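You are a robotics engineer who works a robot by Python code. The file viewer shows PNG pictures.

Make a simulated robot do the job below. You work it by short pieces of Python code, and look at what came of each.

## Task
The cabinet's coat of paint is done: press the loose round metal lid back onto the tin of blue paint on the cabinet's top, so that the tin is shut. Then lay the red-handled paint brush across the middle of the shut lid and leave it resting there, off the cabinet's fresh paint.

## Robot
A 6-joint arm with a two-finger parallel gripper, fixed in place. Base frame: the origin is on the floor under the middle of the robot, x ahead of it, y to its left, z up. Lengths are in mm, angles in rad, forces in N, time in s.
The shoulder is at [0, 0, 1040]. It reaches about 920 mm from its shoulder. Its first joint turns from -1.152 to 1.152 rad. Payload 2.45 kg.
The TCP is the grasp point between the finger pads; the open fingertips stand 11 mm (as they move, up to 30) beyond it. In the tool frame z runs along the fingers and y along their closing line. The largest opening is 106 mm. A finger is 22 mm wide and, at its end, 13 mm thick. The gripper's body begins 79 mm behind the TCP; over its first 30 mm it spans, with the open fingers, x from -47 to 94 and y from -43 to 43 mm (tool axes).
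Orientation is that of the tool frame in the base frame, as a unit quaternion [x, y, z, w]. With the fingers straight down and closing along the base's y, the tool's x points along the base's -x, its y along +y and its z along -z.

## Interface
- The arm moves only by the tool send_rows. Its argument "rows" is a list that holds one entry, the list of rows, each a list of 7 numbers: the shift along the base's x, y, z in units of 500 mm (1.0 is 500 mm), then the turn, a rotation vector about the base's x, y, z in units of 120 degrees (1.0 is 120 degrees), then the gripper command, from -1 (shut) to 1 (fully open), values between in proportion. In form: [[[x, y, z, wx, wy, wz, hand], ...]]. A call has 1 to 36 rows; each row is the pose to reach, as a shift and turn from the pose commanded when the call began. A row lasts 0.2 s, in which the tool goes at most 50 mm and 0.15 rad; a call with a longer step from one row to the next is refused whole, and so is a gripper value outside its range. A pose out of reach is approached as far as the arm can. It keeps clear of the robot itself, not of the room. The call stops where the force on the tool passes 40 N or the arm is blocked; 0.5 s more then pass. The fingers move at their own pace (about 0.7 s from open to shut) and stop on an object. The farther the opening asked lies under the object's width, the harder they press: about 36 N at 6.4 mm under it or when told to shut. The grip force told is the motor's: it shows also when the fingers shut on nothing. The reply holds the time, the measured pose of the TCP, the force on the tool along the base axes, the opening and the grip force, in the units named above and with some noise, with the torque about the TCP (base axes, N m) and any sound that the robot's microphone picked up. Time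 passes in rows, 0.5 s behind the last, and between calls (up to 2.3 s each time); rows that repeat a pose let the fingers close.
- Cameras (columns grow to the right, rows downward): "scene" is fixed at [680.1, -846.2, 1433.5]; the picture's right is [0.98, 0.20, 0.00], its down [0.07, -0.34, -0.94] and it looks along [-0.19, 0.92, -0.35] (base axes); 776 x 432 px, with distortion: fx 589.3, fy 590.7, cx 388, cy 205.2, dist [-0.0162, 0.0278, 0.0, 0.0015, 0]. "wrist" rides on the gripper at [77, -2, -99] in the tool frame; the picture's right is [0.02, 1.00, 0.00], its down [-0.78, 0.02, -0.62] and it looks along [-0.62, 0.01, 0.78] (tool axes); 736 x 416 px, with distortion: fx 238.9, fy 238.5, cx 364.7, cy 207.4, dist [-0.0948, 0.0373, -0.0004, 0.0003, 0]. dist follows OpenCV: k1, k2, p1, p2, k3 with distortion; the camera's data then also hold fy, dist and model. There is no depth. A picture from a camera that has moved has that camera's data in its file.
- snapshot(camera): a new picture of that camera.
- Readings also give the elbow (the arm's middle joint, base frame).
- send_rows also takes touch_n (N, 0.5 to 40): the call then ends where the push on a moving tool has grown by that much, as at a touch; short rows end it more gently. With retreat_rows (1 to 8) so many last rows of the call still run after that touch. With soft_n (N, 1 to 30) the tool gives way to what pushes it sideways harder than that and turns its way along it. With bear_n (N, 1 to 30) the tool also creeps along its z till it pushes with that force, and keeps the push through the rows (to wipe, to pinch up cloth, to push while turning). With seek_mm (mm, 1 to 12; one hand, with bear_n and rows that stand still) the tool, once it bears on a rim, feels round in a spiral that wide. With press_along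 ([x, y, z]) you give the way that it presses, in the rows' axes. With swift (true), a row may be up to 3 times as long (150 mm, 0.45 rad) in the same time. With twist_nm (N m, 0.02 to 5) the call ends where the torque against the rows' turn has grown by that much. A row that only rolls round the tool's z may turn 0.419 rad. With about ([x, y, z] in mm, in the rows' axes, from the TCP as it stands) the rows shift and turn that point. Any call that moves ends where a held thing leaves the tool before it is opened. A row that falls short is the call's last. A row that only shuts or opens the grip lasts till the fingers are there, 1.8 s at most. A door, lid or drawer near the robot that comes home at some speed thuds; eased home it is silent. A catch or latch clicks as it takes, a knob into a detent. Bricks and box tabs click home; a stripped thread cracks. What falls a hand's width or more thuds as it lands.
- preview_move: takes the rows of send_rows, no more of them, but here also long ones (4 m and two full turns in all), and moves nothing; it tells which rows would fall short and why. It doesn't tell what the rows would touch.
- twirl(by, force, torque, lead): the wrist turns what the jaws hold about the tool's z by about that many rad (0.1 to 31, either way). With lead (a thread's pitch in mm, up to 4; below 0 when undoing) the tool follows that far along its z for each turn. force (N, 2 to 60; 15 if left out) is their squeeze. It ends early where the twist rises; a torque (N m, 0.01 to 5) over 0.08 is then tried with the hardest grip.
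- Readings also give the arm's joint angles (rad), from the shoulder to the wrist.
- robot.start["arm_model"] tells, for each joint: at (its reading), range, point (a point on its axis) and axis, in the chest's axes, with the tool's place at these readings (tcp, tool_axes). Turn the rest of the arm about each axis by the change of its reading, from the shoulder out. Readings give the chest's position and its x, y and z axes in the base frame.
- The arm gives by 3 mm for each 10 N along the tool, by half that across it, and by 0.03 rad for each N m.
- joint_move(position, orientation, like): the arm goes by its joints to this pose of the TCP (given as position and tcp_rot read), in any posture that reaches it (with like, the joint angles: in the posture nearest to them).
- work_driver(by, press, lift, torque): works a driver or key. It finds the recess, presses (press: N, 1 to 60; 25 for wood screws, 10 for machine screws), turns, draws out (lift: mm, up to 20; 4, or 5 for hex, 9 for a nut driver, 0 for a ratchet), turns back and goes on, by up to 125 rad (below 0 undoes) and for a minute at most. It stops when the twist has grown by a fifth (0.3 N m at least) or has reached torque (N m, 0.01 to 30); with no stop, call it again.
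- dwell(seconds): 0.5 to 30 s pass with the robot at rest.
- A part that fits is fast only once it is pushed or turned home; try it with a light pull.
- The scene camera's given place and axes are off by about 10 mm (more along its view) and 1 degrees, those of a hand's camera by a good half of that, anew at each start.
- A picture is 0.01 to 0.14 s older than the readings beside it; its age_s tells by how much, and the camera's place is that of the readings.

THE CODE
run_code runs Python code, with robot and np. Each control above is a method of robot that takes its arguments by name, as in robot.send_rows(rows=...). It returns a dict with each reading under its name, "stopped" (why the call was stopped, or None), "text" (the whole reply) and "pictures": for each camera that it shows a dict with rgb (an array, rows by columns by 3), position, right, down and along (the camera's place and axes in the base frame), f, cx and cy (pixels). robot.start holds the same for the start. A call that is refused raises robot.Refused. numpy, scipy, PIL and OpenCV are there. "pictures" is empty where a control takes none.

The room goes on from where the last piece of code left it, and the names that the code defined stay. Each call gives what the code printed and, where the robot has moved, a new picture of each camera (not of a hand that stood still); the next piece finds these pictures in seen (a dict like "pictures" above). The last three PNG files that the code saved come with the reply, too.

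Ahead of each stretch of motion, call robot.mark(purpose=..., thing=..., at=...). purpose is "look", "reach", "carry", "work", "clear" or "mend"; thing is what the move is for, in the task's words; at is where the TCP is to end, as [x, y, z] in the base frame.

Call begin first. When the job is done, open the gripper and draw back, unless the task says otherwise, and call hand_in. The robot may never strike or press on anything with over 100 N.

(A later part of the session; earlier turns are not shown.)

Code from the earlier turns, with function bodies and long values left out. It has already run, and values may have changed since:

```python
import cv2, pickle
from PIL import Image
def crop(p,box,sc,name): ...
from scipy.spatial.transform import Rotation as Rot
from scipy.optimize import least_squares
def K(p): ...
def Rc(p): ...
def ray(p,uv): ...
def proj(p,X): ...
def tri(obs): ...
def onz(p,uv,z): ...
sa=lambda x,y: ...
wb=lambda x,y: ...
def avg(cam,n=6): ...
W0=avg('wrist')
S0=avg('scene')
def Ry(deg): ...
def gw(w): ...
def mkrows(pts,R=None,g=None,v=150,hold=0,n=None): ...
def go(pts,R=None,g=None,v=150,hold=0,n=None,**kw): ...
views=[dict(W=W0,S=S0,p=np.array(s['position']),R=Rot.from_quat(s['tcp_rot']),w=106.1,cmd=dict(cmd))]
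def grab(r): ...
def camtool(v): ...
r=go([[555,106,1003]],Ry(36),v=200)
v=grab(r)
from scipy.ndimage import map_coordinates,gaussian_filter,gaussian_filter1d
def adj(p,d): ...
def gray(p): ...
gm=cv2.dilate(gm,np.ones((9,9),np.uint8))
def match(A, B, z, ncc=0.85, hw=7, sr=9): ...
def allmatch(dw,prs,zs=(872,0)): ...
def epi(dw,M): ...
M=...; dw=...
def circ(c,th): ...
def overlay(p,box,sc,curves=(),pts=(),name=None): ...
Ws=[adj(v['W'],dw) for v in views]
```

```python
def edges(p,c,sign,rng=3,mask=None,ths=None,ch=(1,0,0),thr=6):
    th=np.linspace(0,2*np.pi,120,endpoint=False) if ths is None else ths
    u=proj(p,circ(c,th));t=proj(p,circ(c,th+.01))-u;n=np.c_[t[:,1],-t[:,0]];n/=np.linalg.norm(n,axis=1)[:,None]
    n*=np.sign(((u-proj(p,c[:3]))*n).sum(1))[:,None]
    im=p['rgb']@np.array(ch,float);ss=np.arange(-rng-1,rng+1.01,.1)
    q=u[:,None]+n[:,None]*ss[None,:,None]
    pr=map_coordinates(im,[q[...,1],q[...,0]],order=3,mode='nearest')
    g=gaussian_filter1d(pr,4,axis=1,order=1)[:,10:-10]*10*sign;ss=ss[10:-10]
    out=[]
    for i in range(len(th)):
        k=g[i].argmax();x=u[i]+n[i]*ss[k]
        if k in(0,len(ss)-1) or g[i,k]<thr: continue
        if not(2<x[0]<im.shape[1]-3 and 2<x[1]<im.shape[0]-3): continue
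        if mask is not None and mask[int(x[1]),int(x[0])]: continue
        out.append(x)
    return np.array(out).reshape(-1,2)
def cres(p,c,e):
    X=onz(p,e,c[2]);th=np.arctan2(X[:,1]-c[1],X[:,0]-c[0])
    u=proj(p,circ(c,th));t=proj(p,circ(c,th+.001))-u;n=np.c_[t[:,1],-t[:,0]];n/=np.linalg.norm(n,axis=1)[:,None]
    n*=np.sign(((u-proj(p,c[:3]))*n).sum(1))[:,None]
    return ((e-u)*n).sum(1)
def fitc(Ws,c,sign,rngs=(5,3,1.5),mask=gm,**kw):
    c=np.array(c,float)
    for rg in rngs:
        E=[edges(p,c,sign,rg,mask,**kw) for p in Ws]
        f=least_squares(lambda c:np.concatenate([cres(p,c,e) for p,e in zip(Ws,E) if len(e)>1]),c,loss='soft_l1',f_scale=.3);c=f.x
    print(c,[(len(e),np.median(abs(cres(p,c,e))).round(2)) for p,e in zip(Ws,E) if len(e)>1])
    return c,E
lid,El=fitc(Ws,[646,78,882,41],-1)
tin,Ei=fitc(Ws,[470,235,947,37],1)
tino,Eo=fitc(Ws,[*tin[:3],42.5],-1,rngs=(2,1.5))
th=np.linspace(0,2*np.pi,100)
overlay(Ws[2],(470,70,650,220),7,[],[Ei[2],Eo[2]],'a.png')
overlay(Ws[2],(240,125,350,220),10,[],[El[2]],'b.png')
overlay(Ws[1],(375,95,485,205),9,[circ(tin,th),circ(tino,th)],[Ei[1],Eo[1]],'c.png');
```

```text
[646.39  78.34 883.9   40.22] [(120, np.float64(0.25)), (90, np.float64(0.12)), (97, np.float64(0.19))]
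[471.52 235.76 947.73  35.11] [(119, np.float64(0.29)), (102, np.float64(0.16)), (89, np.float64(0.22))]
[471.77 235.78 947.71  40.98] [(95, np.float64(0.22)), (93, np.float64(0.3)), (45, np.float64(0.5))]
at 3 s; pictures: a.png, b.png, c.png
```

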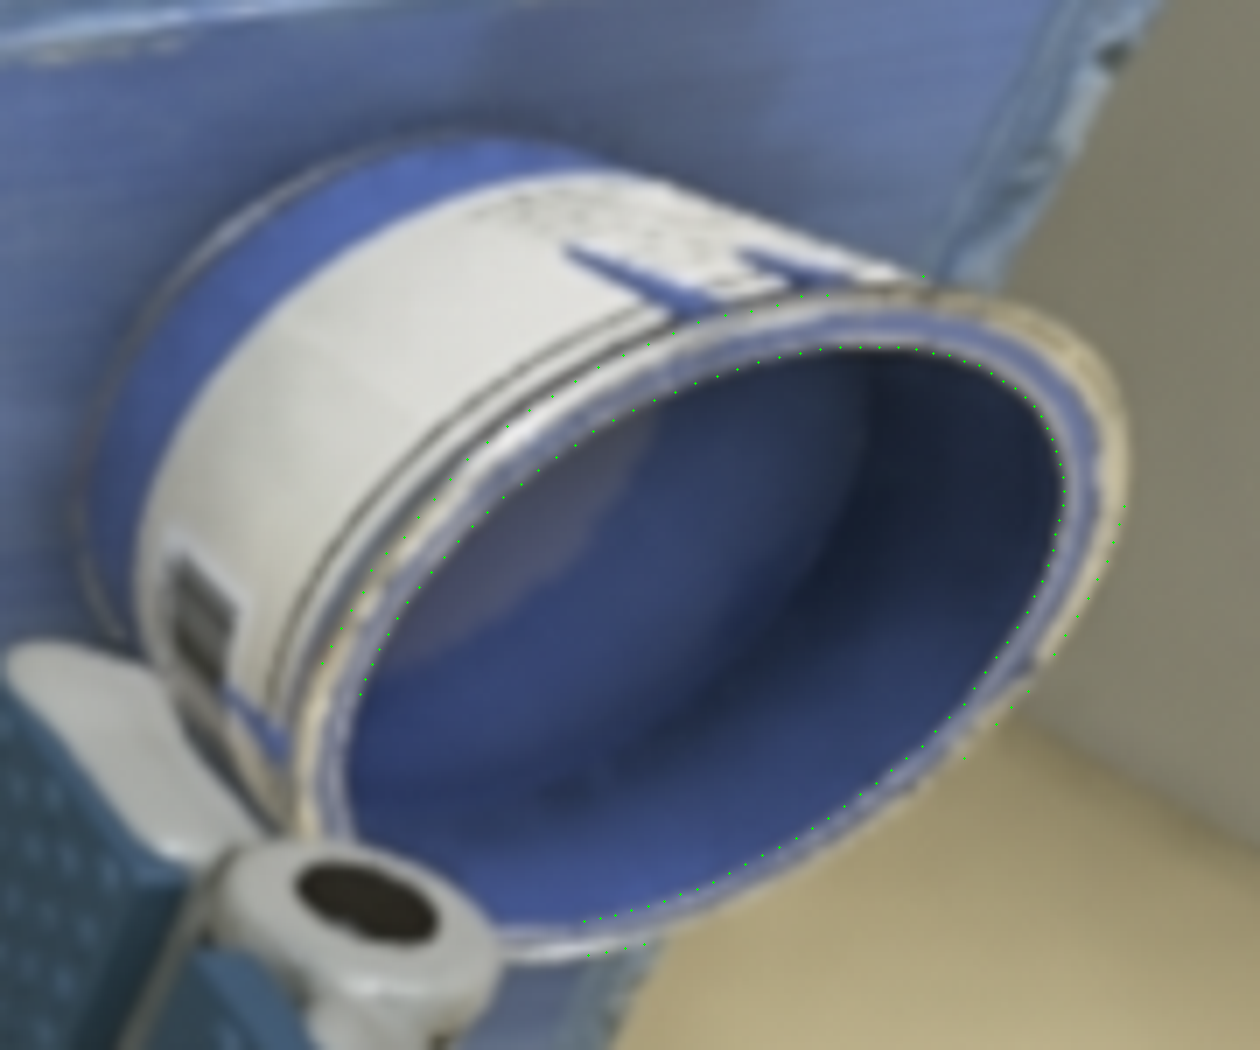

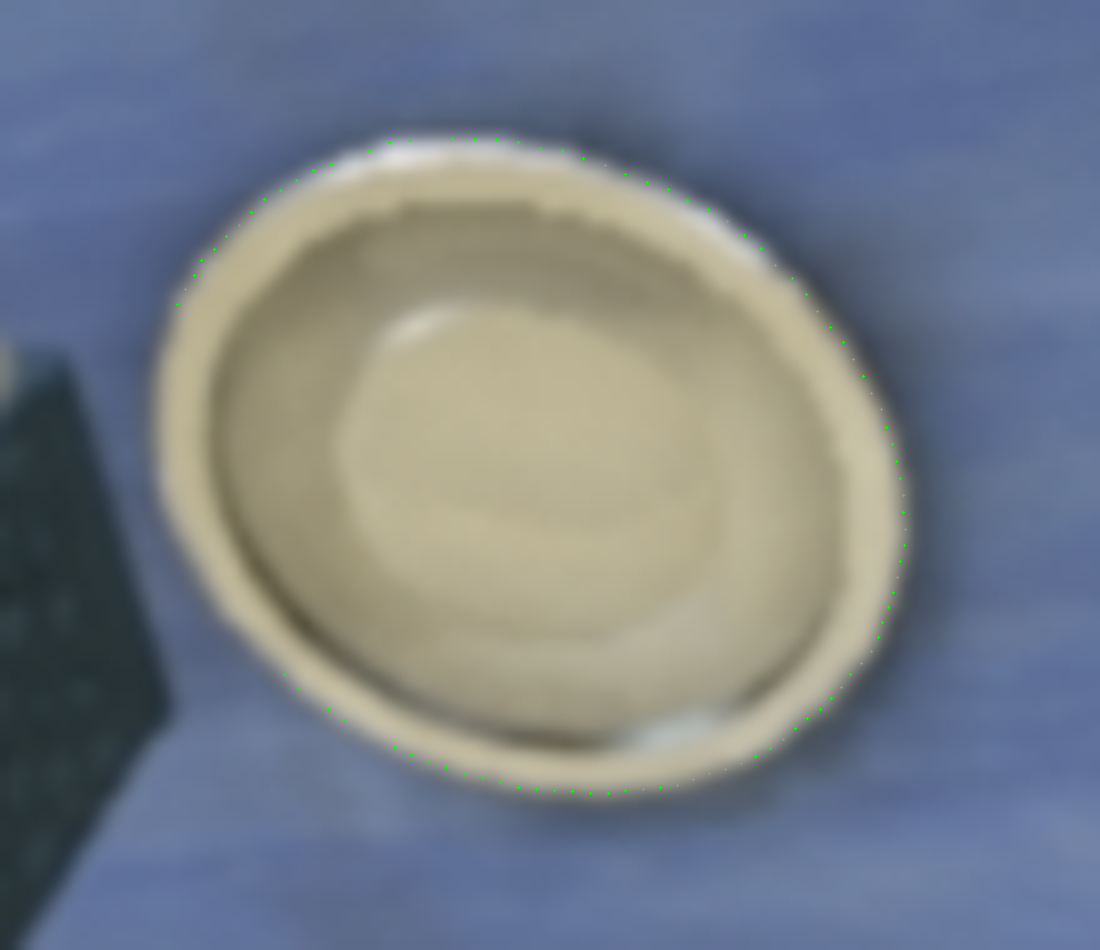

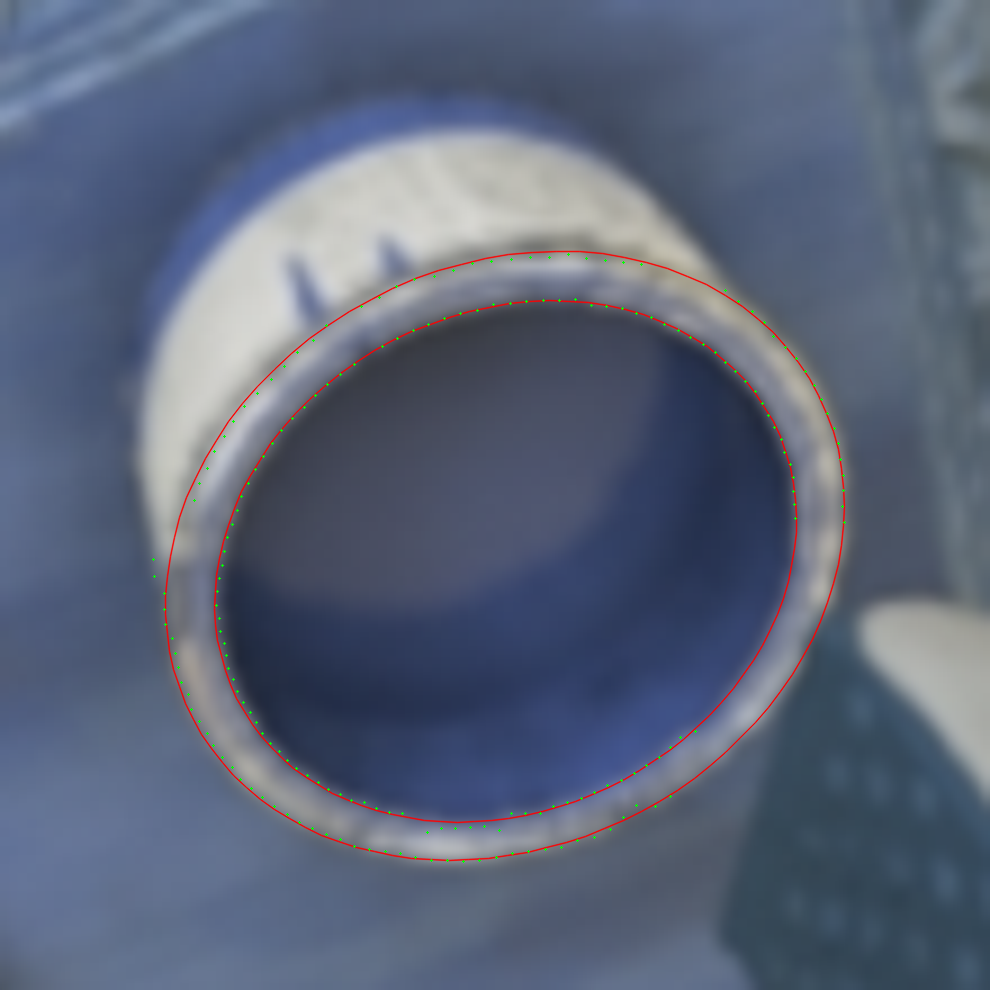

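```python
Rt=Rot.from_matrix([camtool(v)[1] for v in views]).mean().as_matrix();pt=np.array([77.,-1.7,-98.8])
WT=dict(W0);WT['position']=pt;WT['right'],WT['down'],WT['along']=Rt.T
Lp=(np.array([(742,140),(822,400),(550,360),(665,628),(482,436),(625,712),(186,797),(405,1065)])+.5)/7-.5+[140,140]
Rp=(np.array([(183,163),(103,402),(362,385),(240,645),(410,462),(280,725),(668,828),(470,1087)])+.5)/7-.5+[440,140]
def ony(p,uv,y):
    d=ray(p,uv);return p['position']+d*((y-p['position'][1])/d[:,1])[:,None]
A=adj(WT,dw);print(A['position'])
for dy in(0,2,3,4):
    B=dict(A);B['position']=A['position']+[0,dy,0]
    print(dy);print(np.c_[ony(B,Lp,-53),ony(B,Rp,53)])
# table height from top-surface features
for a,b,z,ua,ub in M:
    if z>0:
        X=np.array([tri([(Ws[a],x),(Ws[b],y)])[0] for x,y in zip(ua,ub)]);print(np.sort(X[:,2]).round(0))
def ortho(p,z,x0=350,x1=900,y0=-80,y1=480,st=1.):
    xs=np.arange(x0,x1,st);ys=np.arange(y1,y0,-st);X,Y=np.meshgrid(xs,ys)
    m=proj(p,np.c_[X.ravel(),Y.ravel(),np.full(X.size,z)]).reshape(*X.shape,2).astype(np.float32)
    return cv2.remap(p['rgb'].astype(np.float32),m[...,0],m[...,1],cv2.INTER_CUBIC),m
Image.fromarray(np.clip(np.hstack([ortho(p,878)[0] for p in Ws]),0,255).astype(np.uint8)).save('a.png')
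```

```text
[ 75.76  -1.86 -98.54]
0
[[ 26.34 -53.    -5.61  15.33  53.    11.17]
 [  6.53 -53.    -6.55  -8.38  53.    12.58]
 [ 27.51 -53.   -30.92  17.29  53.   -19.58]
 [  9.14 -53.   -31.7   -6.32  53.   -18.31]
 [ 27.93 -53.   -37.7   16.95  53.   -26.56]
 [  8.63 -53.   -37.73  -6.26  53.   -25.87]
 [ 28.52 -53.   -60.19  17.49  53.   -53.52]
 [ 10.21 -53.   -60.32  -5.06  53.   -53.28]]
2
[[ 24.41 -53.    -1.97  17.53  53.     7.17]
 [  3.82 -53.    -2.95  -5.31  53.     8.53]
 [ 25.62 -53.   -28.27  19.42  53.   -22.46]
 [  6.54 -53.   -29.09  -3.33  53.   -21.24]
 [ 26.06 -53.   -35.32  19.1   53.   -29.19]
 [  6.   -53.   -35.35  -3.27  53.   -28.52]
 [ 26.67 -53.   -58.69  19.61  53.   -55.16]
 [  7.64 -53.   -58.82  -2.11  53.   -54.93]]
3
[[ 23.44 -53.    -0.15  18.63  53.     5.17]
 [  2.47 -53.    -1.15  -3.78  53.     6.51]
 [ 24.68 -53.   -26.95  20.48  53.   -23.9 ]
 [  5.23 -53.   -27.78  -1.84  53.   -22.7 ]
 [ 25.13 -53.   -34.13  20.17  53.   -30.5 ]
 [  4.69 -53.   -34.16  -1.77  53.   -29.84]
 [ 25.74 -53.   -57.94  20.67  53.   -55.98]
 [  6.36 -53.   -58.07  -0.64  53.   -55.75]]
4
[[ 22.47 -53.     1.66  19.74  53.     3.17]
 [  1.11 -53.     0.64  -2.25  53.     4.48]
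 [ 23.73 -53.   -25.63  21.55  53.   -25.34]
 [  3.93 -53.   -26.48  -0.34  53.   -24.16]
 [ 24.19 -53.   -32.94  21.24  53.   -31.81]
 [  3.37 -53.   -32.97  -0.28  53.   -31.17]
 [ 24.82 -53.   -57.19  21.73  53.   -56.8 ]
 [  5.08 -53.   -57.33   0.84  53.   -56.58]]
[656. 672. 782. 796. 863. 871. 872. 872. 874. 874. 875. 875. 876. 878. 878. 878. 878. 879. 879. 880. 880. 880. 884. 884. 887. 887. 887. 891. 891.
 891. 891. 892. 892. 893. 893. 893. 893. 893. 893. 895. 895. 895. 896. 898. 900.]
[870. 871. 871. 871. 871. 871. 871. 872. 872. 872. 872. 872. 872. 873. 873. 873. 874. 874. 874. 874. 875. 875. 875. 876. 876. 876. 878. 878. 878.
 879. 879. 880. 881. 881. 884. 886. 887. 887. 888. 888. 888. 888. 888. 889. 889. 889. 890. 890. 890. 890. 890. 890. 890. 891. 891. 891. 892. 892.
 893. 895.]
[851. 873. 874. 875. 879. 881. 883. 886. 889. 890. 892. 894. 895.]
at 3 s; pictures: a.png
```

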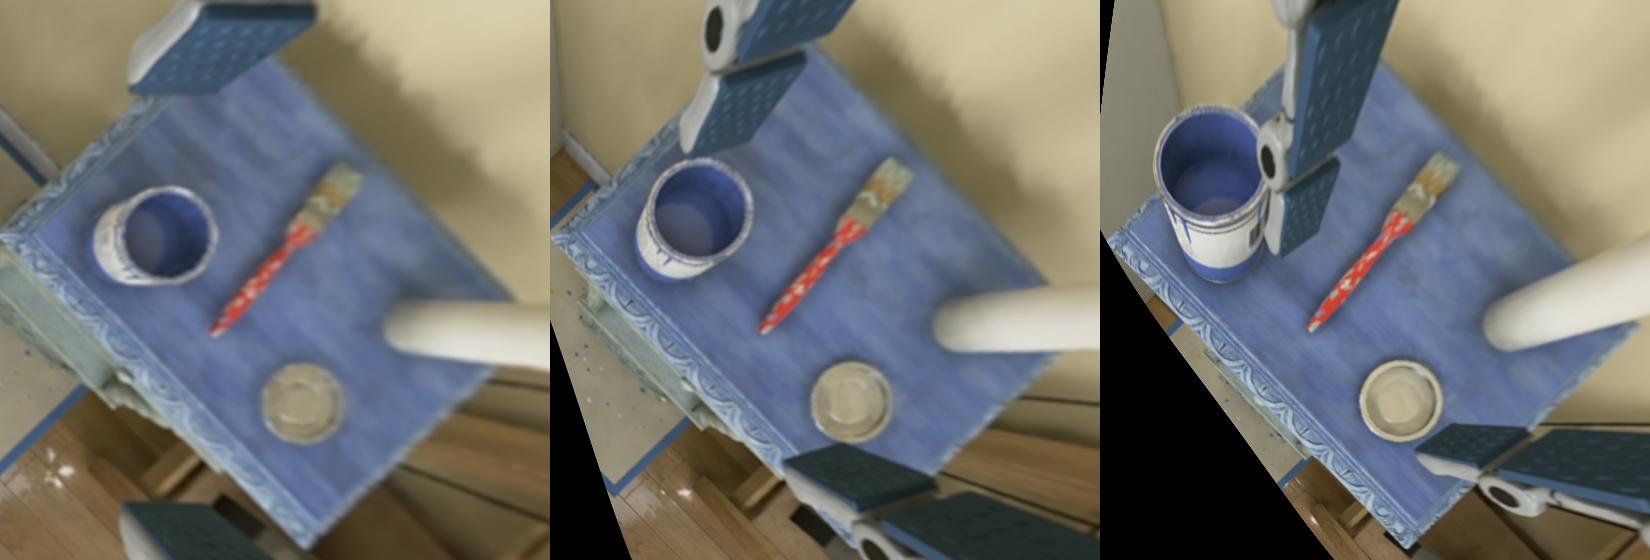

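```python
def padres(d,q):
    # q: half widths L,R ; z levels (3); x offset antisym
    A=adj(WT,d);zs=[11,q[2],q[3],q[4]]
    L=np.array([(sx*q[0]+q[5],-53.05,z) for z in zs for sx in(1,-1)]);R=np.array([(sx*q[1]-q[5],53.05,z) for z in zs for sx in(1,-1)])
    return np.r_[(proj(A,L)-Lp).ravel(),(proj(A,R)-Rp).ravel()]
def F(x,usepad=True):
    d=x[:6];W=[adj(v['W'],d) for v in views[:3]]
    r=[epi(d,M)/.25,d[:3]/[6,6,12],d[3:]/.7]
    r+=[cres(p,x[6:10],e)/.5 for p,e in zip(W,El)]+[cres(p,x[10:14],e)/.6 for p,e in zip(W,Ei)]
    r+=[padres(d,x[14:20])/(1 if usepad else 1e3)]
    return np.concatenate(r)
for up in(False,True):
    x0=np.r_[4,4,14,dw[3:],lid,tin,11,11,-17,-24,-49,0]
    f=least_squares(F,x0,args=(up,),loss='soft_l1');x=f.x
    print(x,f.cost);print(np.sqrt(np.diag(np.linalg.inv(f.jac.T@f.jac))))
dw=x[:6];lid=x[6:10];tin=x[10:14];padq=x[14:20];print(padres(dw,padq).reshape(-1,2).T)
ims=[overlay(views[0]['S'],(275,90,335,160),10),overlay(views[1]['S'],(330,150,390,220),10),overlay(views[2]['S'],(382,205,442,275),10)]
Image.fromarray(np.hstack(ims)).save('a.png')
```

```text
[ -1.1   -1.31   3.6   -1.07   0.03   0.73 647.75  77.81 879.61  40.36 471.31 234.82 943.45  35.17  13.48  14.46 -14.18 -22.03 -49.93   4.42] 277.99234544238607
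[  1.92   5.1    7.43   0.06   0.2    0.21   2.13   0.87   8.8    0.14   1.49   0.88   8.82   0.09 196.9  216.91 309.56 278.57 182.09 149.82]
[  3.21   5.16  15.91  -0.51   0.36   0.58 648.75  88.46 878.8   39.11 477.08 241.   941.29  34.35  10.45  10.36 -15.47 -22.42 -47.02   0.46] 372.8885192417304
[0.22 0.38 0.57 0.04 0.03 0.08 0.41 0.22 0.84 0.1  0.21 0.22 0.66 0.06 0.25 0.22 0.68 0.67 0.65 0.2 ]
[[-0.96 -0.99  0.55  1.27  1.57  0.46  2.66  2.53  1.6   2.27 -0.96  0.61 -0.14  0.66 -1.2  -0.77]
 [-0.91 -2.28 -0.16  0.37 -0.06 -0.06  0.77  2.1  -0.31  0.13  0.36  0.55  0.32  0.61 -0.02  0.77]]
at 3 s; pictures: a.png
```

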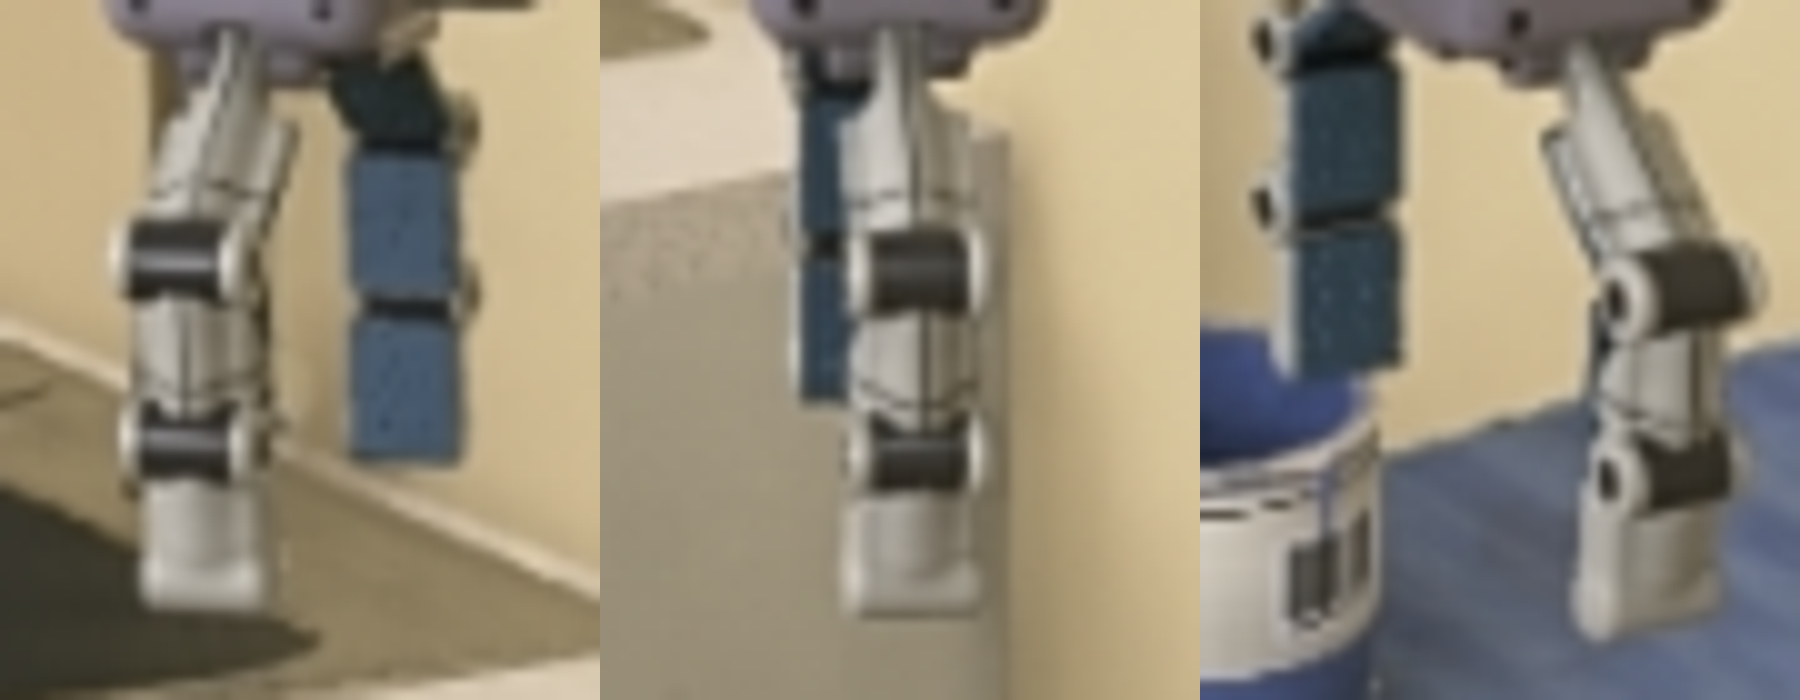

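```python
pt,Rt=camtool(views[0]);WT['position']=pt;WT['right'],WT['down'],WT['along']=Rt.T
def tcp_of(W):
    R=Rot.from_matrix(Rc(W)@Rt.T);return W['position']-R.apply(pt),R
for v in views:
    p,R=tcp_of(v['W']);print('cam',p-v['cmd']['p'],(R*v['cmd']['R'].inv()).as_rotvec(degrees=True),'read',v['p']-v['cmd']['p'],(v['R']*v['cmd']['R'].inv()).as_rotvec(degrees=True))
for i in range(3):
    q=robot.snapshot(camera='wrist')['pictures']['wrist'];print(q['position'],q['along']*100,q['age_s'])
print(seen['wrist']['position'])
```

```text
cam [-0.5  0.3  0.2] [ 0.11 -0.    0.  ] read [-0.5  0.3  0.2] [0.11 0.   0.  ]
cam [-0.61 -0.03 -0.03] [-0.    0.1   0.25] read [ 0.5 -0.8 -0.5] [-0.02  0.11  0.42]
cam [-0.76  0.22 -1.25] [-0.13 -0.24 -0.06] read [ 1.  -1.3 -0.6] [-0.18 -0.18 -0.11]
[ 493.1   59.7 1100.4] [ 49.92  37.36 -78.18] 0.039
[ 493.1   59.7 1100.4] [ 49.92  37.36 -78.18] 0.039
[ 493.1   59.7 1100.4] [ 49.92  37.36 -78.18] 0.039
[ 493.1   59.7 1100.4]
at 3 s; pictures: none, as the robot has not moved
```

```python
def meanpose(v):
    p,R=tcp_of(v['W'])
    if v.get('nocmd'): return (p+v['p'])/2,Rot.concatenate([R,v['R'],v['cmd']['R']]).mean()
    return (p+v['p']+v['cmd']['p'])/3,Rot.concatenate([R,v['R'],v['cmd']['R'],v['cmd']['R']]).mean()
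def pose(v,e=None):
    if 'mp' not in v: v['mp']=meanpose(v)
    p,R=v['mp']
    if e is None: e=v.get('e',np.zeros(6))
    return p+e[:3],Rot.from_rotvec(np.radians(e[3:]))*R
def cam(v,d,e=None):
    p,R=pose(v,e);A=adj(WT,d);q=dict(v['W']);q['position']=p+R.apply(A['position']);q['right'],q['down'],q['along']=(R.as_matrix()@Rc(A)).T;return q
def epi2(W,M):
    res=[]
    for a,b,z,ua,ub in M:
        A=W[a];B=W[b];da=ray(A,ua);db=ray(B,ub);t=B['position']-A['position']
        n=np.cross(t,db);n/=np.linalg.norm(n,axis=1)[:,None];res.append((n*da).sum(1)*239)
    return np.concatenate(res)
c10=lambda o,x,y:np.array(o)+(np.array([x,y])+.5)/10-.5
# scene observations of tool points: (view, tool xyz, pixel, sigma)
SO=[(0,(0,53,11),c10((275,90),404,463),.3),(2,(0,53,11),c10((382,205),148,373),.3),
    (1,(11,53,11),c10((330,150),200,405),.5),
    (0,(0,-61,11),c10((275,90),203,610),.6),(1,(0,-61,11),c10((330,150),311,616),.6),(2,(0,-60,11),c10((382,205),446,632),.7)]
def sres(ds,E=None):
    S=adj(S0,ds);r=[]
    for i,t,u,sg in SO:
        p,R=pose(views[i],None if E is None else E[i]);r.append((proj(S,p+R.apply(t))[0]-u)/sg)
    return np.concatenate(r)
ds=least_squares(lambda d:np.r_[sres(d),d[:3]/[10,10,20],d[3:],(proj(adj(S0,d),[lid[:3],tin[:3]])-[sa(696,646),sa(303,274)]).ravel()/2],np.zeros(6)).x
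S=adj(S0,ds);print(ds,sres(ds))
print(onz(S,sa(696,646),879),onz(S,sa(303,274),942))
Els=edges(S,[*onz(S,sa(696,646),879),39.5],-1,2);Eis=edges(S,[*onz(S,sa(303,274),942),35],1,2)
def F(x,ws):
    d=x[:6];E=x[26:].reshape(-1,6);W=[cam(v,d,e) for v,e in zip(views,E)];S=adj(S0,x[20:26])
    r=[epi2(W,M)/.25,d[:3]/[6,6,12],d[3:]/.7,x[20:26]/[10,10,20,1,1,1],(E/[.4,.4,.4,.08,.08,.08]).ravel()]
    r+=[(cres(p,x[6:10],e)-bias)/.5 for p,e in zip(W,El) if len(e)>1]+[(cres(p,x[10:14],e)+bias)/.7 for p,e in zip(W,Ei) if len(e)>1]
    r+=[padres(d,x[14:20])*ws[0],(x[14:20]-[11,11,-16,-23,-48,0])/5]
    r+=[sres(x[20:26],E)*ws[1],(cres(S,x[6:10],Els)-bias/2)/.8,(cres(S,x[10:14],Eis)+bias/2)/1.]
    return np.concatenate(r)
bias=.15
def solve(ws,n):
    x0=np.r_[dw,lid,tin,padq,ds,np.zeros(6*n)]
    f=least_squares(F,x0,args=(ws,),loss='soft_l1',f_scale=1.5,x_scale='jac');x=f.x;sd=np.sqrt(np.diag(np.linalg.inv(f.jac.T@f.jac)))
    print(ws,'cost',round(f.cost,1),'\n dw',x[:6],sd[:6],'\n lid',x[6:10],sd[6:10],'\n tin',x[10:14],sd[10:14],'\n pad',x[14:20],'ds',x[20:26]);print(x[26:].reshape(-1,6));return x
for ws in((0,1),(1,0.01),(1,1)): x=solve(ws,3)
print(padres(x[:6],x[14:20]).reshape(-1,2).T)
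```

```text
[ 9.85 -4.73  7.22  0.11  1.04 -0.44] [-0.72 -0.14  0.28  0.86  0.25 -0.57  1.12  0.39 -0.13 -0.41 -0.47 -0.98]
[649.56  90.26 879.  ] [475.45 239.35 942.  ]
(0, 1) cost 346.1 
 dw [ 2.7   4.86 13.46 -0.56  0.4   0.04] [1.26 0.84 1.27 0.13 0.15 0.19] 
 lid [649.07  87.37 880.96  38.93] [1.09 1.4  1.14 0.13] 
 tin [475.84 239.36 942.57  34.68] [0.73 1.06 0.91 0.13] 
 pad [ 11.  11. -16. -23. -48.  -0.] ds [13.73 -7.47  6.83 -0.04  0.83 -0.29]
[[ 0.16  0.31 -0.06 -0.08 -0.01 -0.06]
 [-0.26 -0.6   0.06 -0.01  0.02  0.08]
 [ 0.07  0.15 -0.    0.08  0.03 -0.01]]
(1, 0.01) cost 357.0 
 dw [ 3.89  5.17 16.06 -0.4   0.47 -0.05] [0.29 0.41 0.5  0.12 0.12 0.17] 
 lid [649.12  89.38 879.16  38.81] [0.81 0.61 1.01 0.13] 
 tin [476.1  240.67 941.08  34.55] [0.58 0.48 0.81 0.1 ] 
 pad [ 10.47  10.18 -15.44 -22.38 -46.96  -0.47] ds [15.21 -8.18  9.34 -0.12  0.79 -0.2 ]
[[ 0.12  0.35 -0.13 -0.12 -0.03 -0.06]
 [-0.33 -0.66  0.1  -0.    0.01  0.08]
 [ 0.16  0.13  0.02  0.13  0.03 -0.01]]
(1, 1) cost 359.8 
 dw [ 3.87  5.41 15.74 -0.38  0.48 -0.06] [0.28 0.37 0.43 0.11 0.12 0.15] 
 lid [648.88  89.44 879.7   38.79] [0.74 0.61 0.9  0.11] 
 tin [475.93 240.56 941.63  34.53] [0.52 0.47 0.69 0.1 ] 
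 pad [ 10.47  10.19 -15.8  -22.74 -47.34  -0.47] ds [ 11.69 -10.51   7.6   -0.2    0.94  -0.28]
[[ 0.2   0.27 -0.15 -0.13 -0.03 -0.06]
 [-0.31 -0.67  0.08 -0.01  0.01  0.08]
 [ 0.07  0.2   0.06  0.13  0.03 -0.01]]
[[-0.93 -1.44 -0.11  0.15  0.77 -0.81  1.17  0.57  1.53  1.97 -0.89  0.38 -0.08  0.41 -1.09 -1.07]
 [-1.09 -2.45 -0.19  0.43 -0.16 -0.06  0.35  1.88 -0.94 -0.8   0.04  0.06  0.03  0.17 -0.04  0.72]]
at 3 s; pictures: none, as the robot has not moved
```

```python
def take(x):
    global dw,lid,tin,padq,ds
    dw=x[:6];lid=x[6:10];tin=x[10:14];padq=x[14:20];ds=x[20:26]
    for v,e in zip(views,x[26:].reshape(-1,6)): v['e']=e
take(x);S=adj(S0,ds)
vt=tri([(S,sa(1045,105)),(cam(views[0],dw),wb(412,1063))]);print(vt,np.linalg.norm(onz(S,sa(912,95),vt[0][2])-onz(S,sa(1178,115),vt[0][2]))/2,np.linalg.norm(vt[0][:2]-lid[:2]))
assert np.linalg.norm(vt[0][:2]-lid[:2])>120
robot.mark(purpose='reach',thing='round metal lid',at=[649,89,897])
r=go([[630,92,965],[648.5,89,932]],Ry(42),g=gw(90),v=160)
v=grab(r)
overlay(v['W'],(200,100,540,330),4,name='a.png');overlay(v['S'],(400,160,570,350),6,name='b.png');
```

```text
(array([ 756.03,  167.26, 1064.38]), [np.float64(1.1), np.float64(1.1)]) 46.08914078477355 132.42520426279057
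t: 5.0
position: [649.1, 88.6, 932.0]
tcp_rot: [-0.36, 0.933, 0.0, -0.001]
force: [-0.6, -1.1, 0.1]
wrist_torque: [-0.01, -0.01, -0.04]
grip_width: 90.7
grip_force: 0.0
joint angles: [-0.136, 1.044, 0.0, 1.709, 0.0, 1.573, -0.6]
elbow: [267.8, 38.0, 1196.4]
joints allow a turn about the tool's z of: [3.491, -2.269]
chest position: [0.9, 0.7, 1039.1]
chest axes: [[1.0, 0.0, 0.0], [0.0, 1.0, 0.0], [0.0, 0.0, 1.0]]
at 5 s; pictures: scene, wrist, a.png, b.png
```

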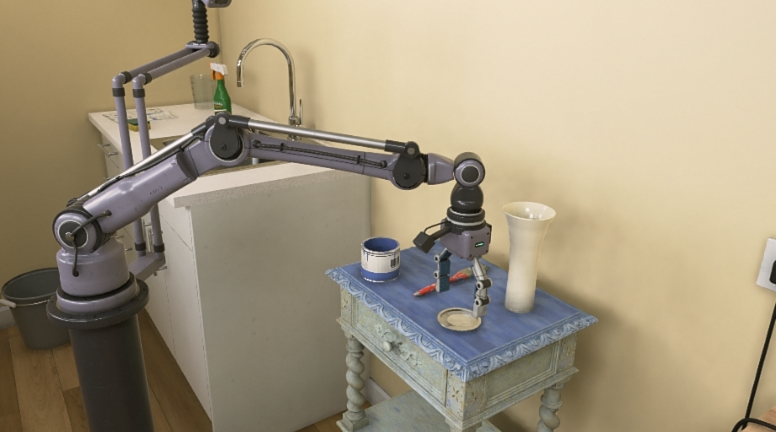

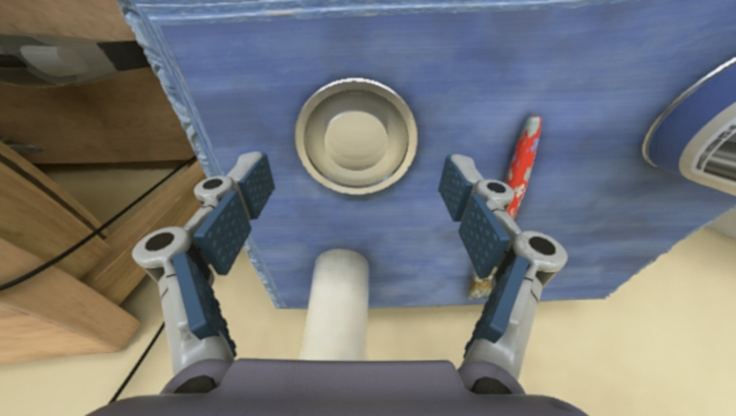

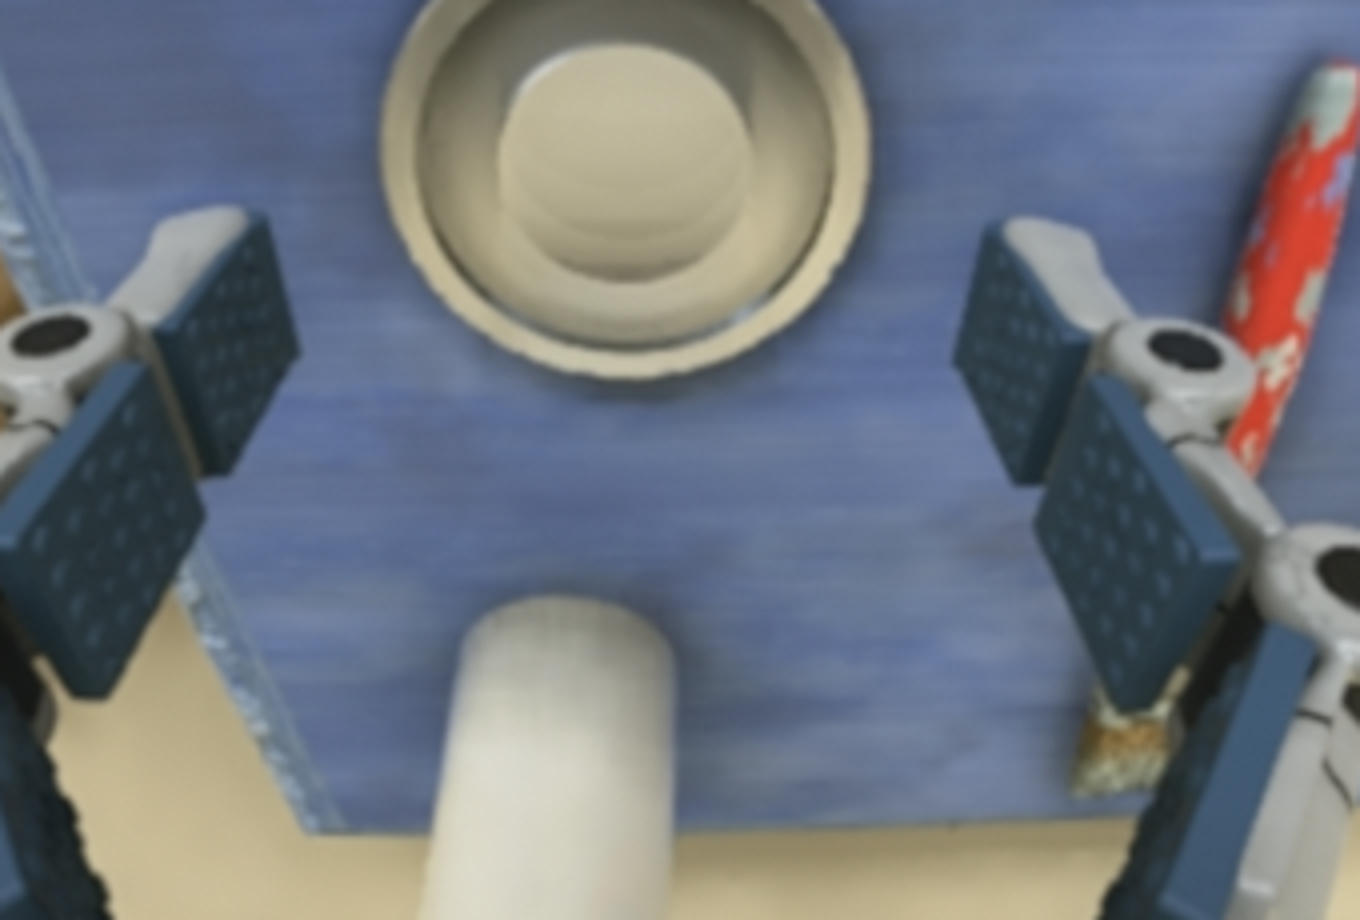

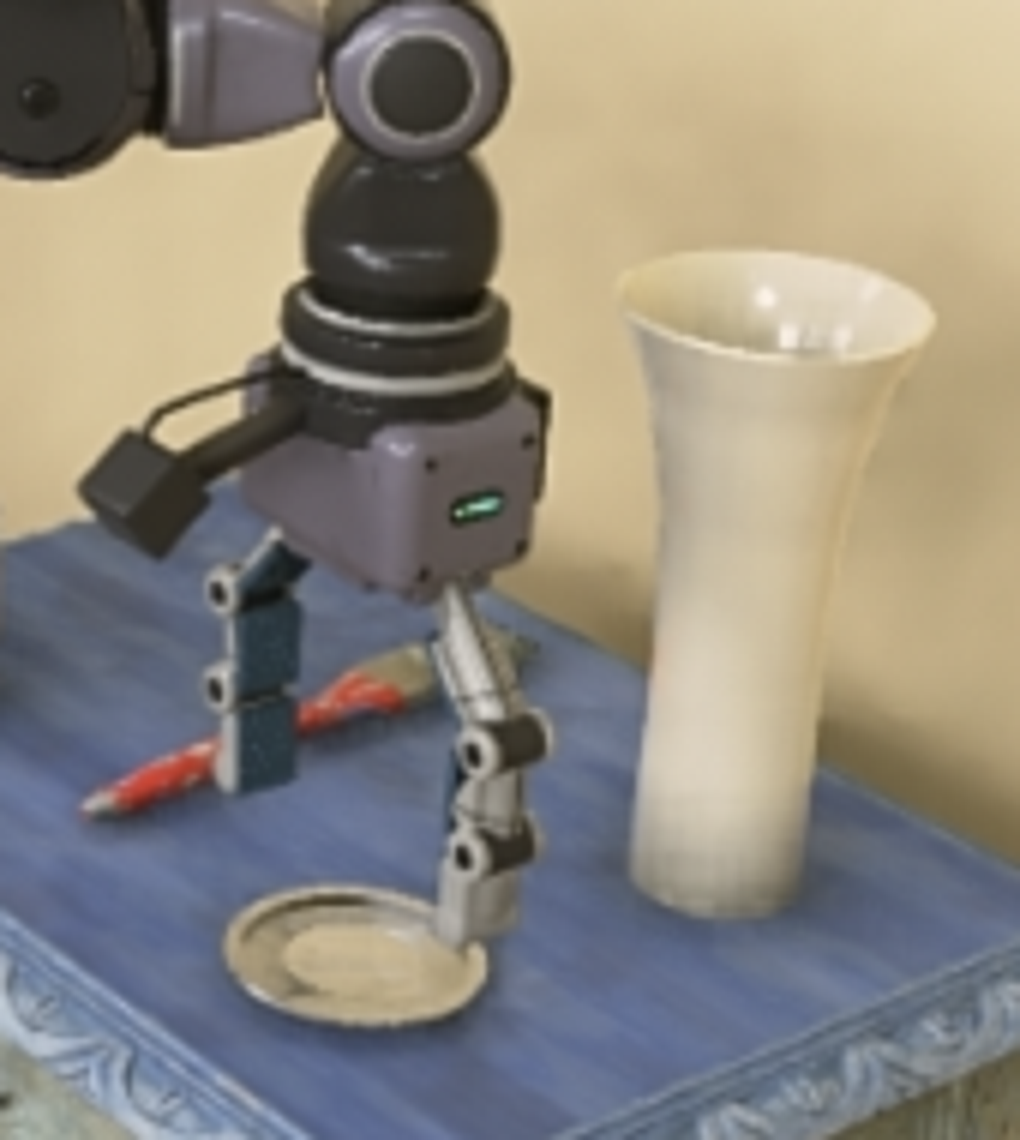

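```python
W3=cam(views[3],dw)
El.append(edges(W3,lid,-1,3));Ei.append(np.zeros((0,2)))
print(np.median(cres(W3,lid,El[3])),np.std(cres(W3,lid,El[3])))
# fingers at 90.5
c4=lambda P:(np.array(P)+.5)/4-.5+[200,100]
L3=c4([(266,212),(302,352),(170,331),(228,475),(150,364),(206,513),(12,541),(108,697)]);R3=c4([(988,222),(951,362),(1072,342),(1013,484),(1094,377),(1032,523),(1204,558),(1118,711)])
A=adj(WT,dw)
a=np.c_[ony(A,L3,-45.2),ony(A,R3,45.2)];b=np.c_[ony(A,Lp,-53.05),ony(A,Rp,53.05)];print(a-b,(a-b).mean(0))
gm0=gm.copy()
g3=np.zeros_like(gm);cv2.fillPoly(g3,[np.array([(235,148),(270,148),(280,190),(255,232),(225,300),(240,355),(460,355),(480,290),(433,192),(445,150),(475,152),(520,185),(570,240),(560,385),(610,416),(70,416),(160,385),(128,245),(190,180)])],1)
gm=cv2.dilate(g3,np.ones((5,5),np.uint8))|gm0
Ws=[cam(v,dw) for v in views]
for a_,b_ in((2,3),(1,3)):
    o=match(Ws[a_],Ws[b_],874);print(len(o))
    if len(o)>1:M.append((a_,b_,874,np.array([k[0] for k in o],float),np.array([k[1] for k in o])))
gm=gm0
x=solve((1,1),4);take(x);Ws=[cam(v,dw) for v in views];S=adj(S0,ds)
# plane sweep for the top
def hp(im): 
    g=im@[.5,.5,-.6];return gaussian_filter(g,1.3)-gaussian_filter(g,6)
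for (cx,cy) in((590,110),(700,60),(690,150),(640,165),(610,50),(650,25),(575,225),(720,220)):
  out=[]
  for (i,j) in((2,3),(1,2),(1,3)):
    zs=np.arange(864,884,.5);c=[]
    for z in zs:
        o=[hp(ortho(Ws[k],z,cx-28,cx+28,cy-28,cy+28)[0])[8:-8,8:-8].ravel() for k in(i,j)];c.append(np.corrcoef(*o)[0,1])
    out+=[zs[np.argmax(c)],max(c)]
  print(cx,cy,np.array(out))
overlay(Ws[3],(285,65,430,205),8,[circ(lid,th)],name='a.png');
overlay(Ws[3],(620,40,736,210),6,[circ([*tin[:2],873,41],th)],name='b.png');
Image.fromarray(np.clip(np.hstack([ortho(p,873,500,800,-30,350,.5)[0] for p in Ws[1:]]),0,255).astype(np.uint8)).save('c.png')
```

```text
-1.1444507543515977e-14 1.4055852170460659
[[ 0.29  7.85  6.96  0.58 -7.85  6.49]
 [ 0.85  7.85  7.6   0.   -7.85  6.2 ]
 [ 0.84  7.85  5.    0.53 -7.85  5.46]
 [ 0.71  7.85  6.74  0.51 -7.85  6.68]
 [ 0.11  7.85  7.16  0.95 -7.85  5.78]
 [ 1.87  7.85  6.52  0.93 -7.85  6.7 ]
 [ 1.15  7.85  6.57  0.77 -7.85  6.73]
 [ 1.29  7.85  6.74  0.98 -7.85  6.57]] [ 0.89  7.85  6.66  0.66 -7.85  6.33]
13
12
(1, 1) cost 403.8 
 dw [ 4.08  5.68 15.59 -0.27  0.41 -0.15] [0.26 0.36 0.42 0.1  0.1  0.14] 
 lid [649.49  88.78 878.78  38.89] [0.49 0.41 0.69 0.09] 
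 tin [475.9  240.34 940.98  34.56] [0.44 0.44 0.6  0.08] 
 pad [ 10.48  10.16 -15.96 -22.91 -47.52  -0.61] ds [ 12.5  -11.87   3.71  -0.29   0.91  -0.2 ]
[[ 0.17  0.49 -0.02 -0.17 -0.06 -0.06]
 [-0.21 -0.78  0.04 -0.02  0.04  0.07]
 [ 0.29 -0.2  -0.09  0.11  0.07 -0.02]
 [-0.28  0.31  0.05  0.02 -0.03  0.02]]
590 110 [877.     0.98 876.     0.97 876.5    0.97]
700 60 [878.     0.68 880.     0.88 879.5    0.61]
690 150 [874.     0.98 874.5    0.97 875.     0.96]
640 165 [875.     0.55 874.     0.96 874.     0.53]
610 50 [880.     0.81 871.5    0.93 877.     0.76]
650 25 [872.5    0.86 870.5    0.62 874.5    0.35]
575 225 [882.5    0.94 879.5    0.97 881.5    0.95]
720 220 [876.     0.98 874.     0.98 875.     0.97]
at 5 s; pictures: a.png, b.png, c.png
```

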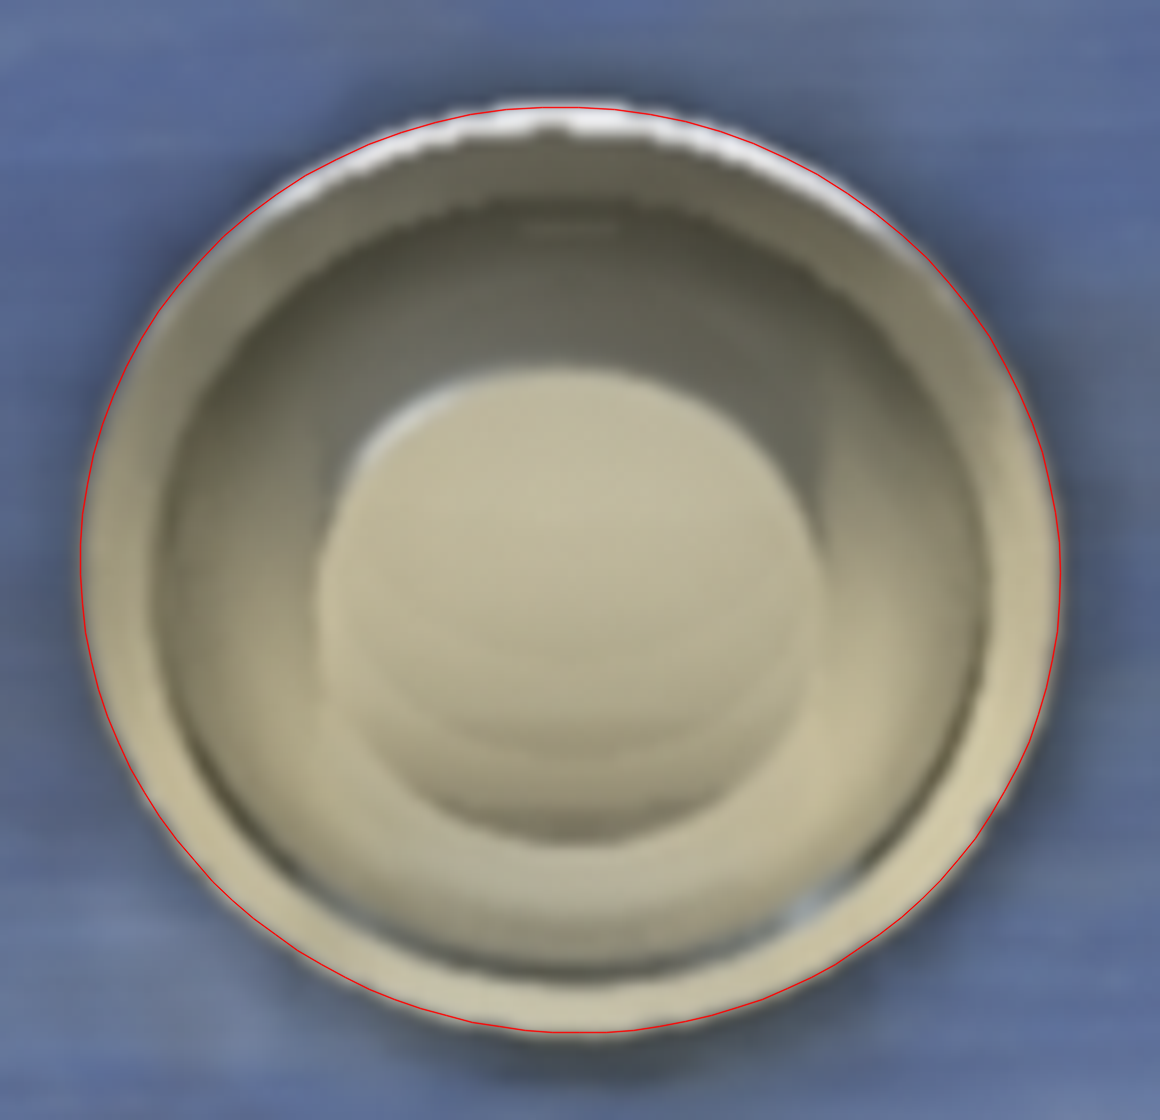

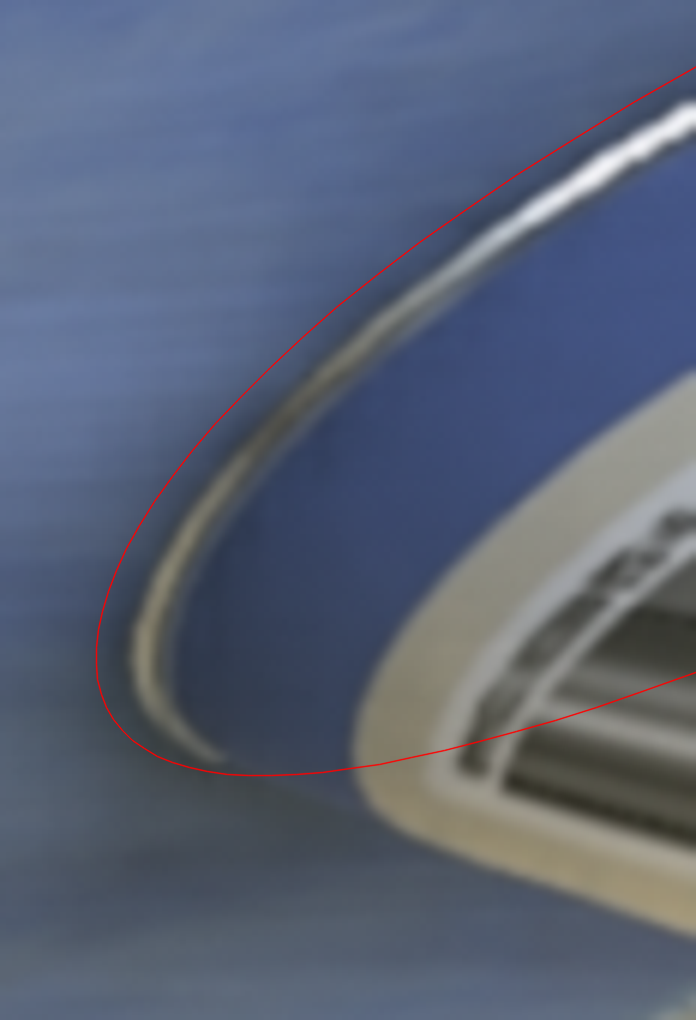

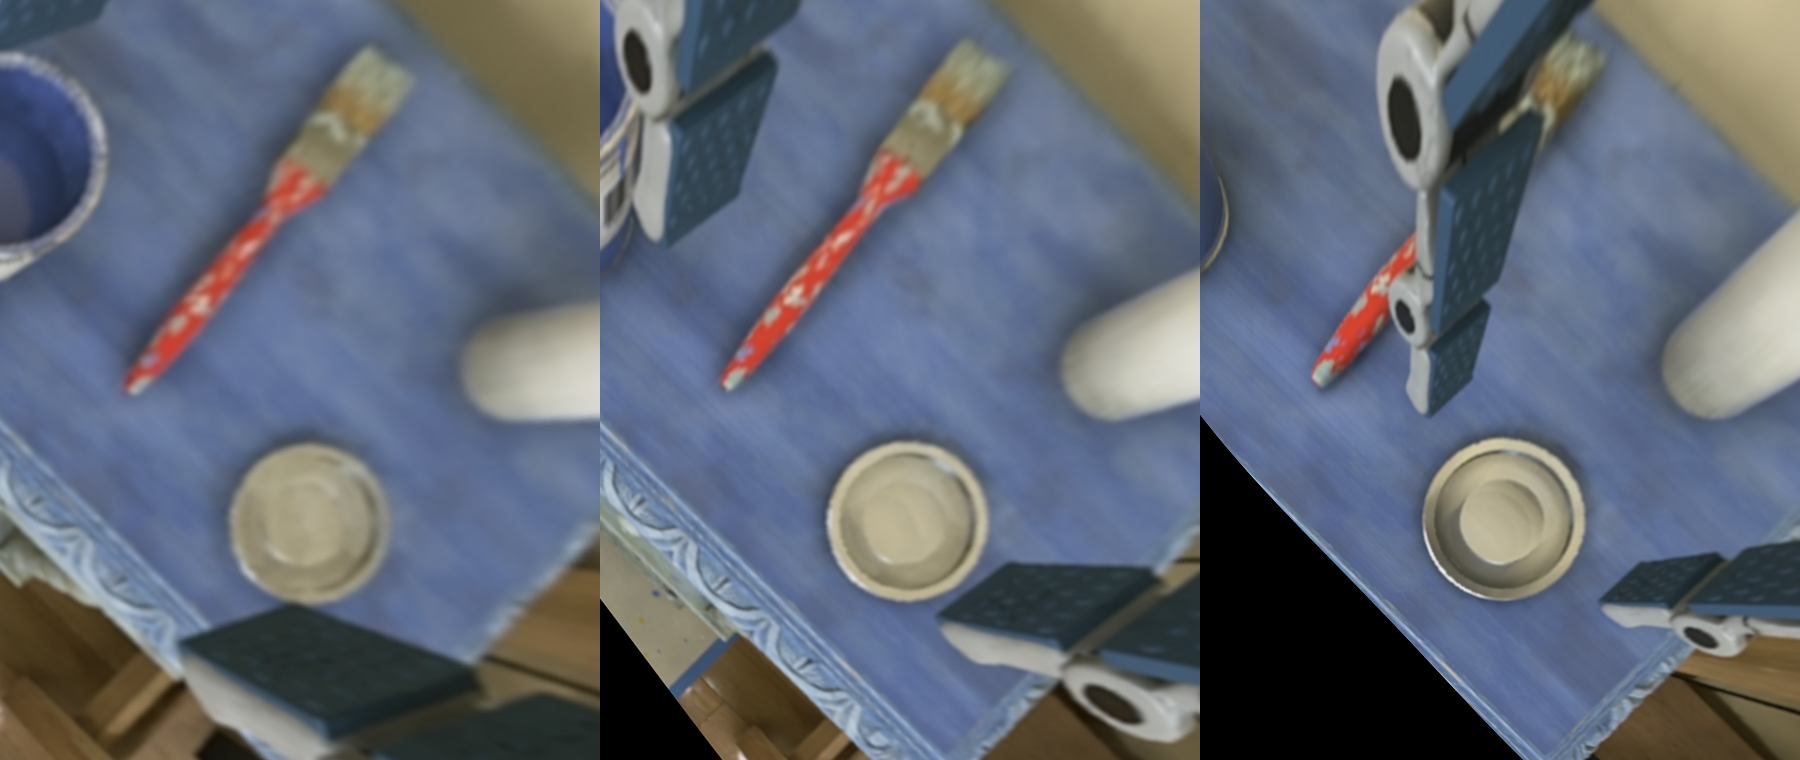

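```python
r=go([[649.4,88.8,898.2]],g=gw(84),v=70)
v=grab(r);W=cam(v,dw)
overlay(W,(240,100,480,260),6,[circ(lid,th)],name='a.png');overlay(dict(S,rgb=v['S']['rgb']),(425,280,505,345),14,name='b.png');
```

```text
t: 6.0
position: [650.3, 88.9, 898.3]
tcp_rot: [-0.36, 0.933, 0.0, -0.001]
force: [0.8, 0.3, 0.2]
wrist_torque: [0.03, 0.0, -0.01]
grip_width: 84.0
grip_force: 0.1
joint angles: [-0.136, 1.079, 0.0, 1.791, 0.0, 1.573, -0.602]
elbow: [273.5, 34.8, 1186.0]
joints allow a turn about the tool's z of: [3.491, -2.269]
chest position: [0.9, 0.7, 1039.1]
chest axes: [[1.0, 0.0, 0.0], [0.0, 1.0, 0.0], [0.0, 0.0, 1.0]]
at 6 s; pictures: scene, wrist, a.png, b.png
```

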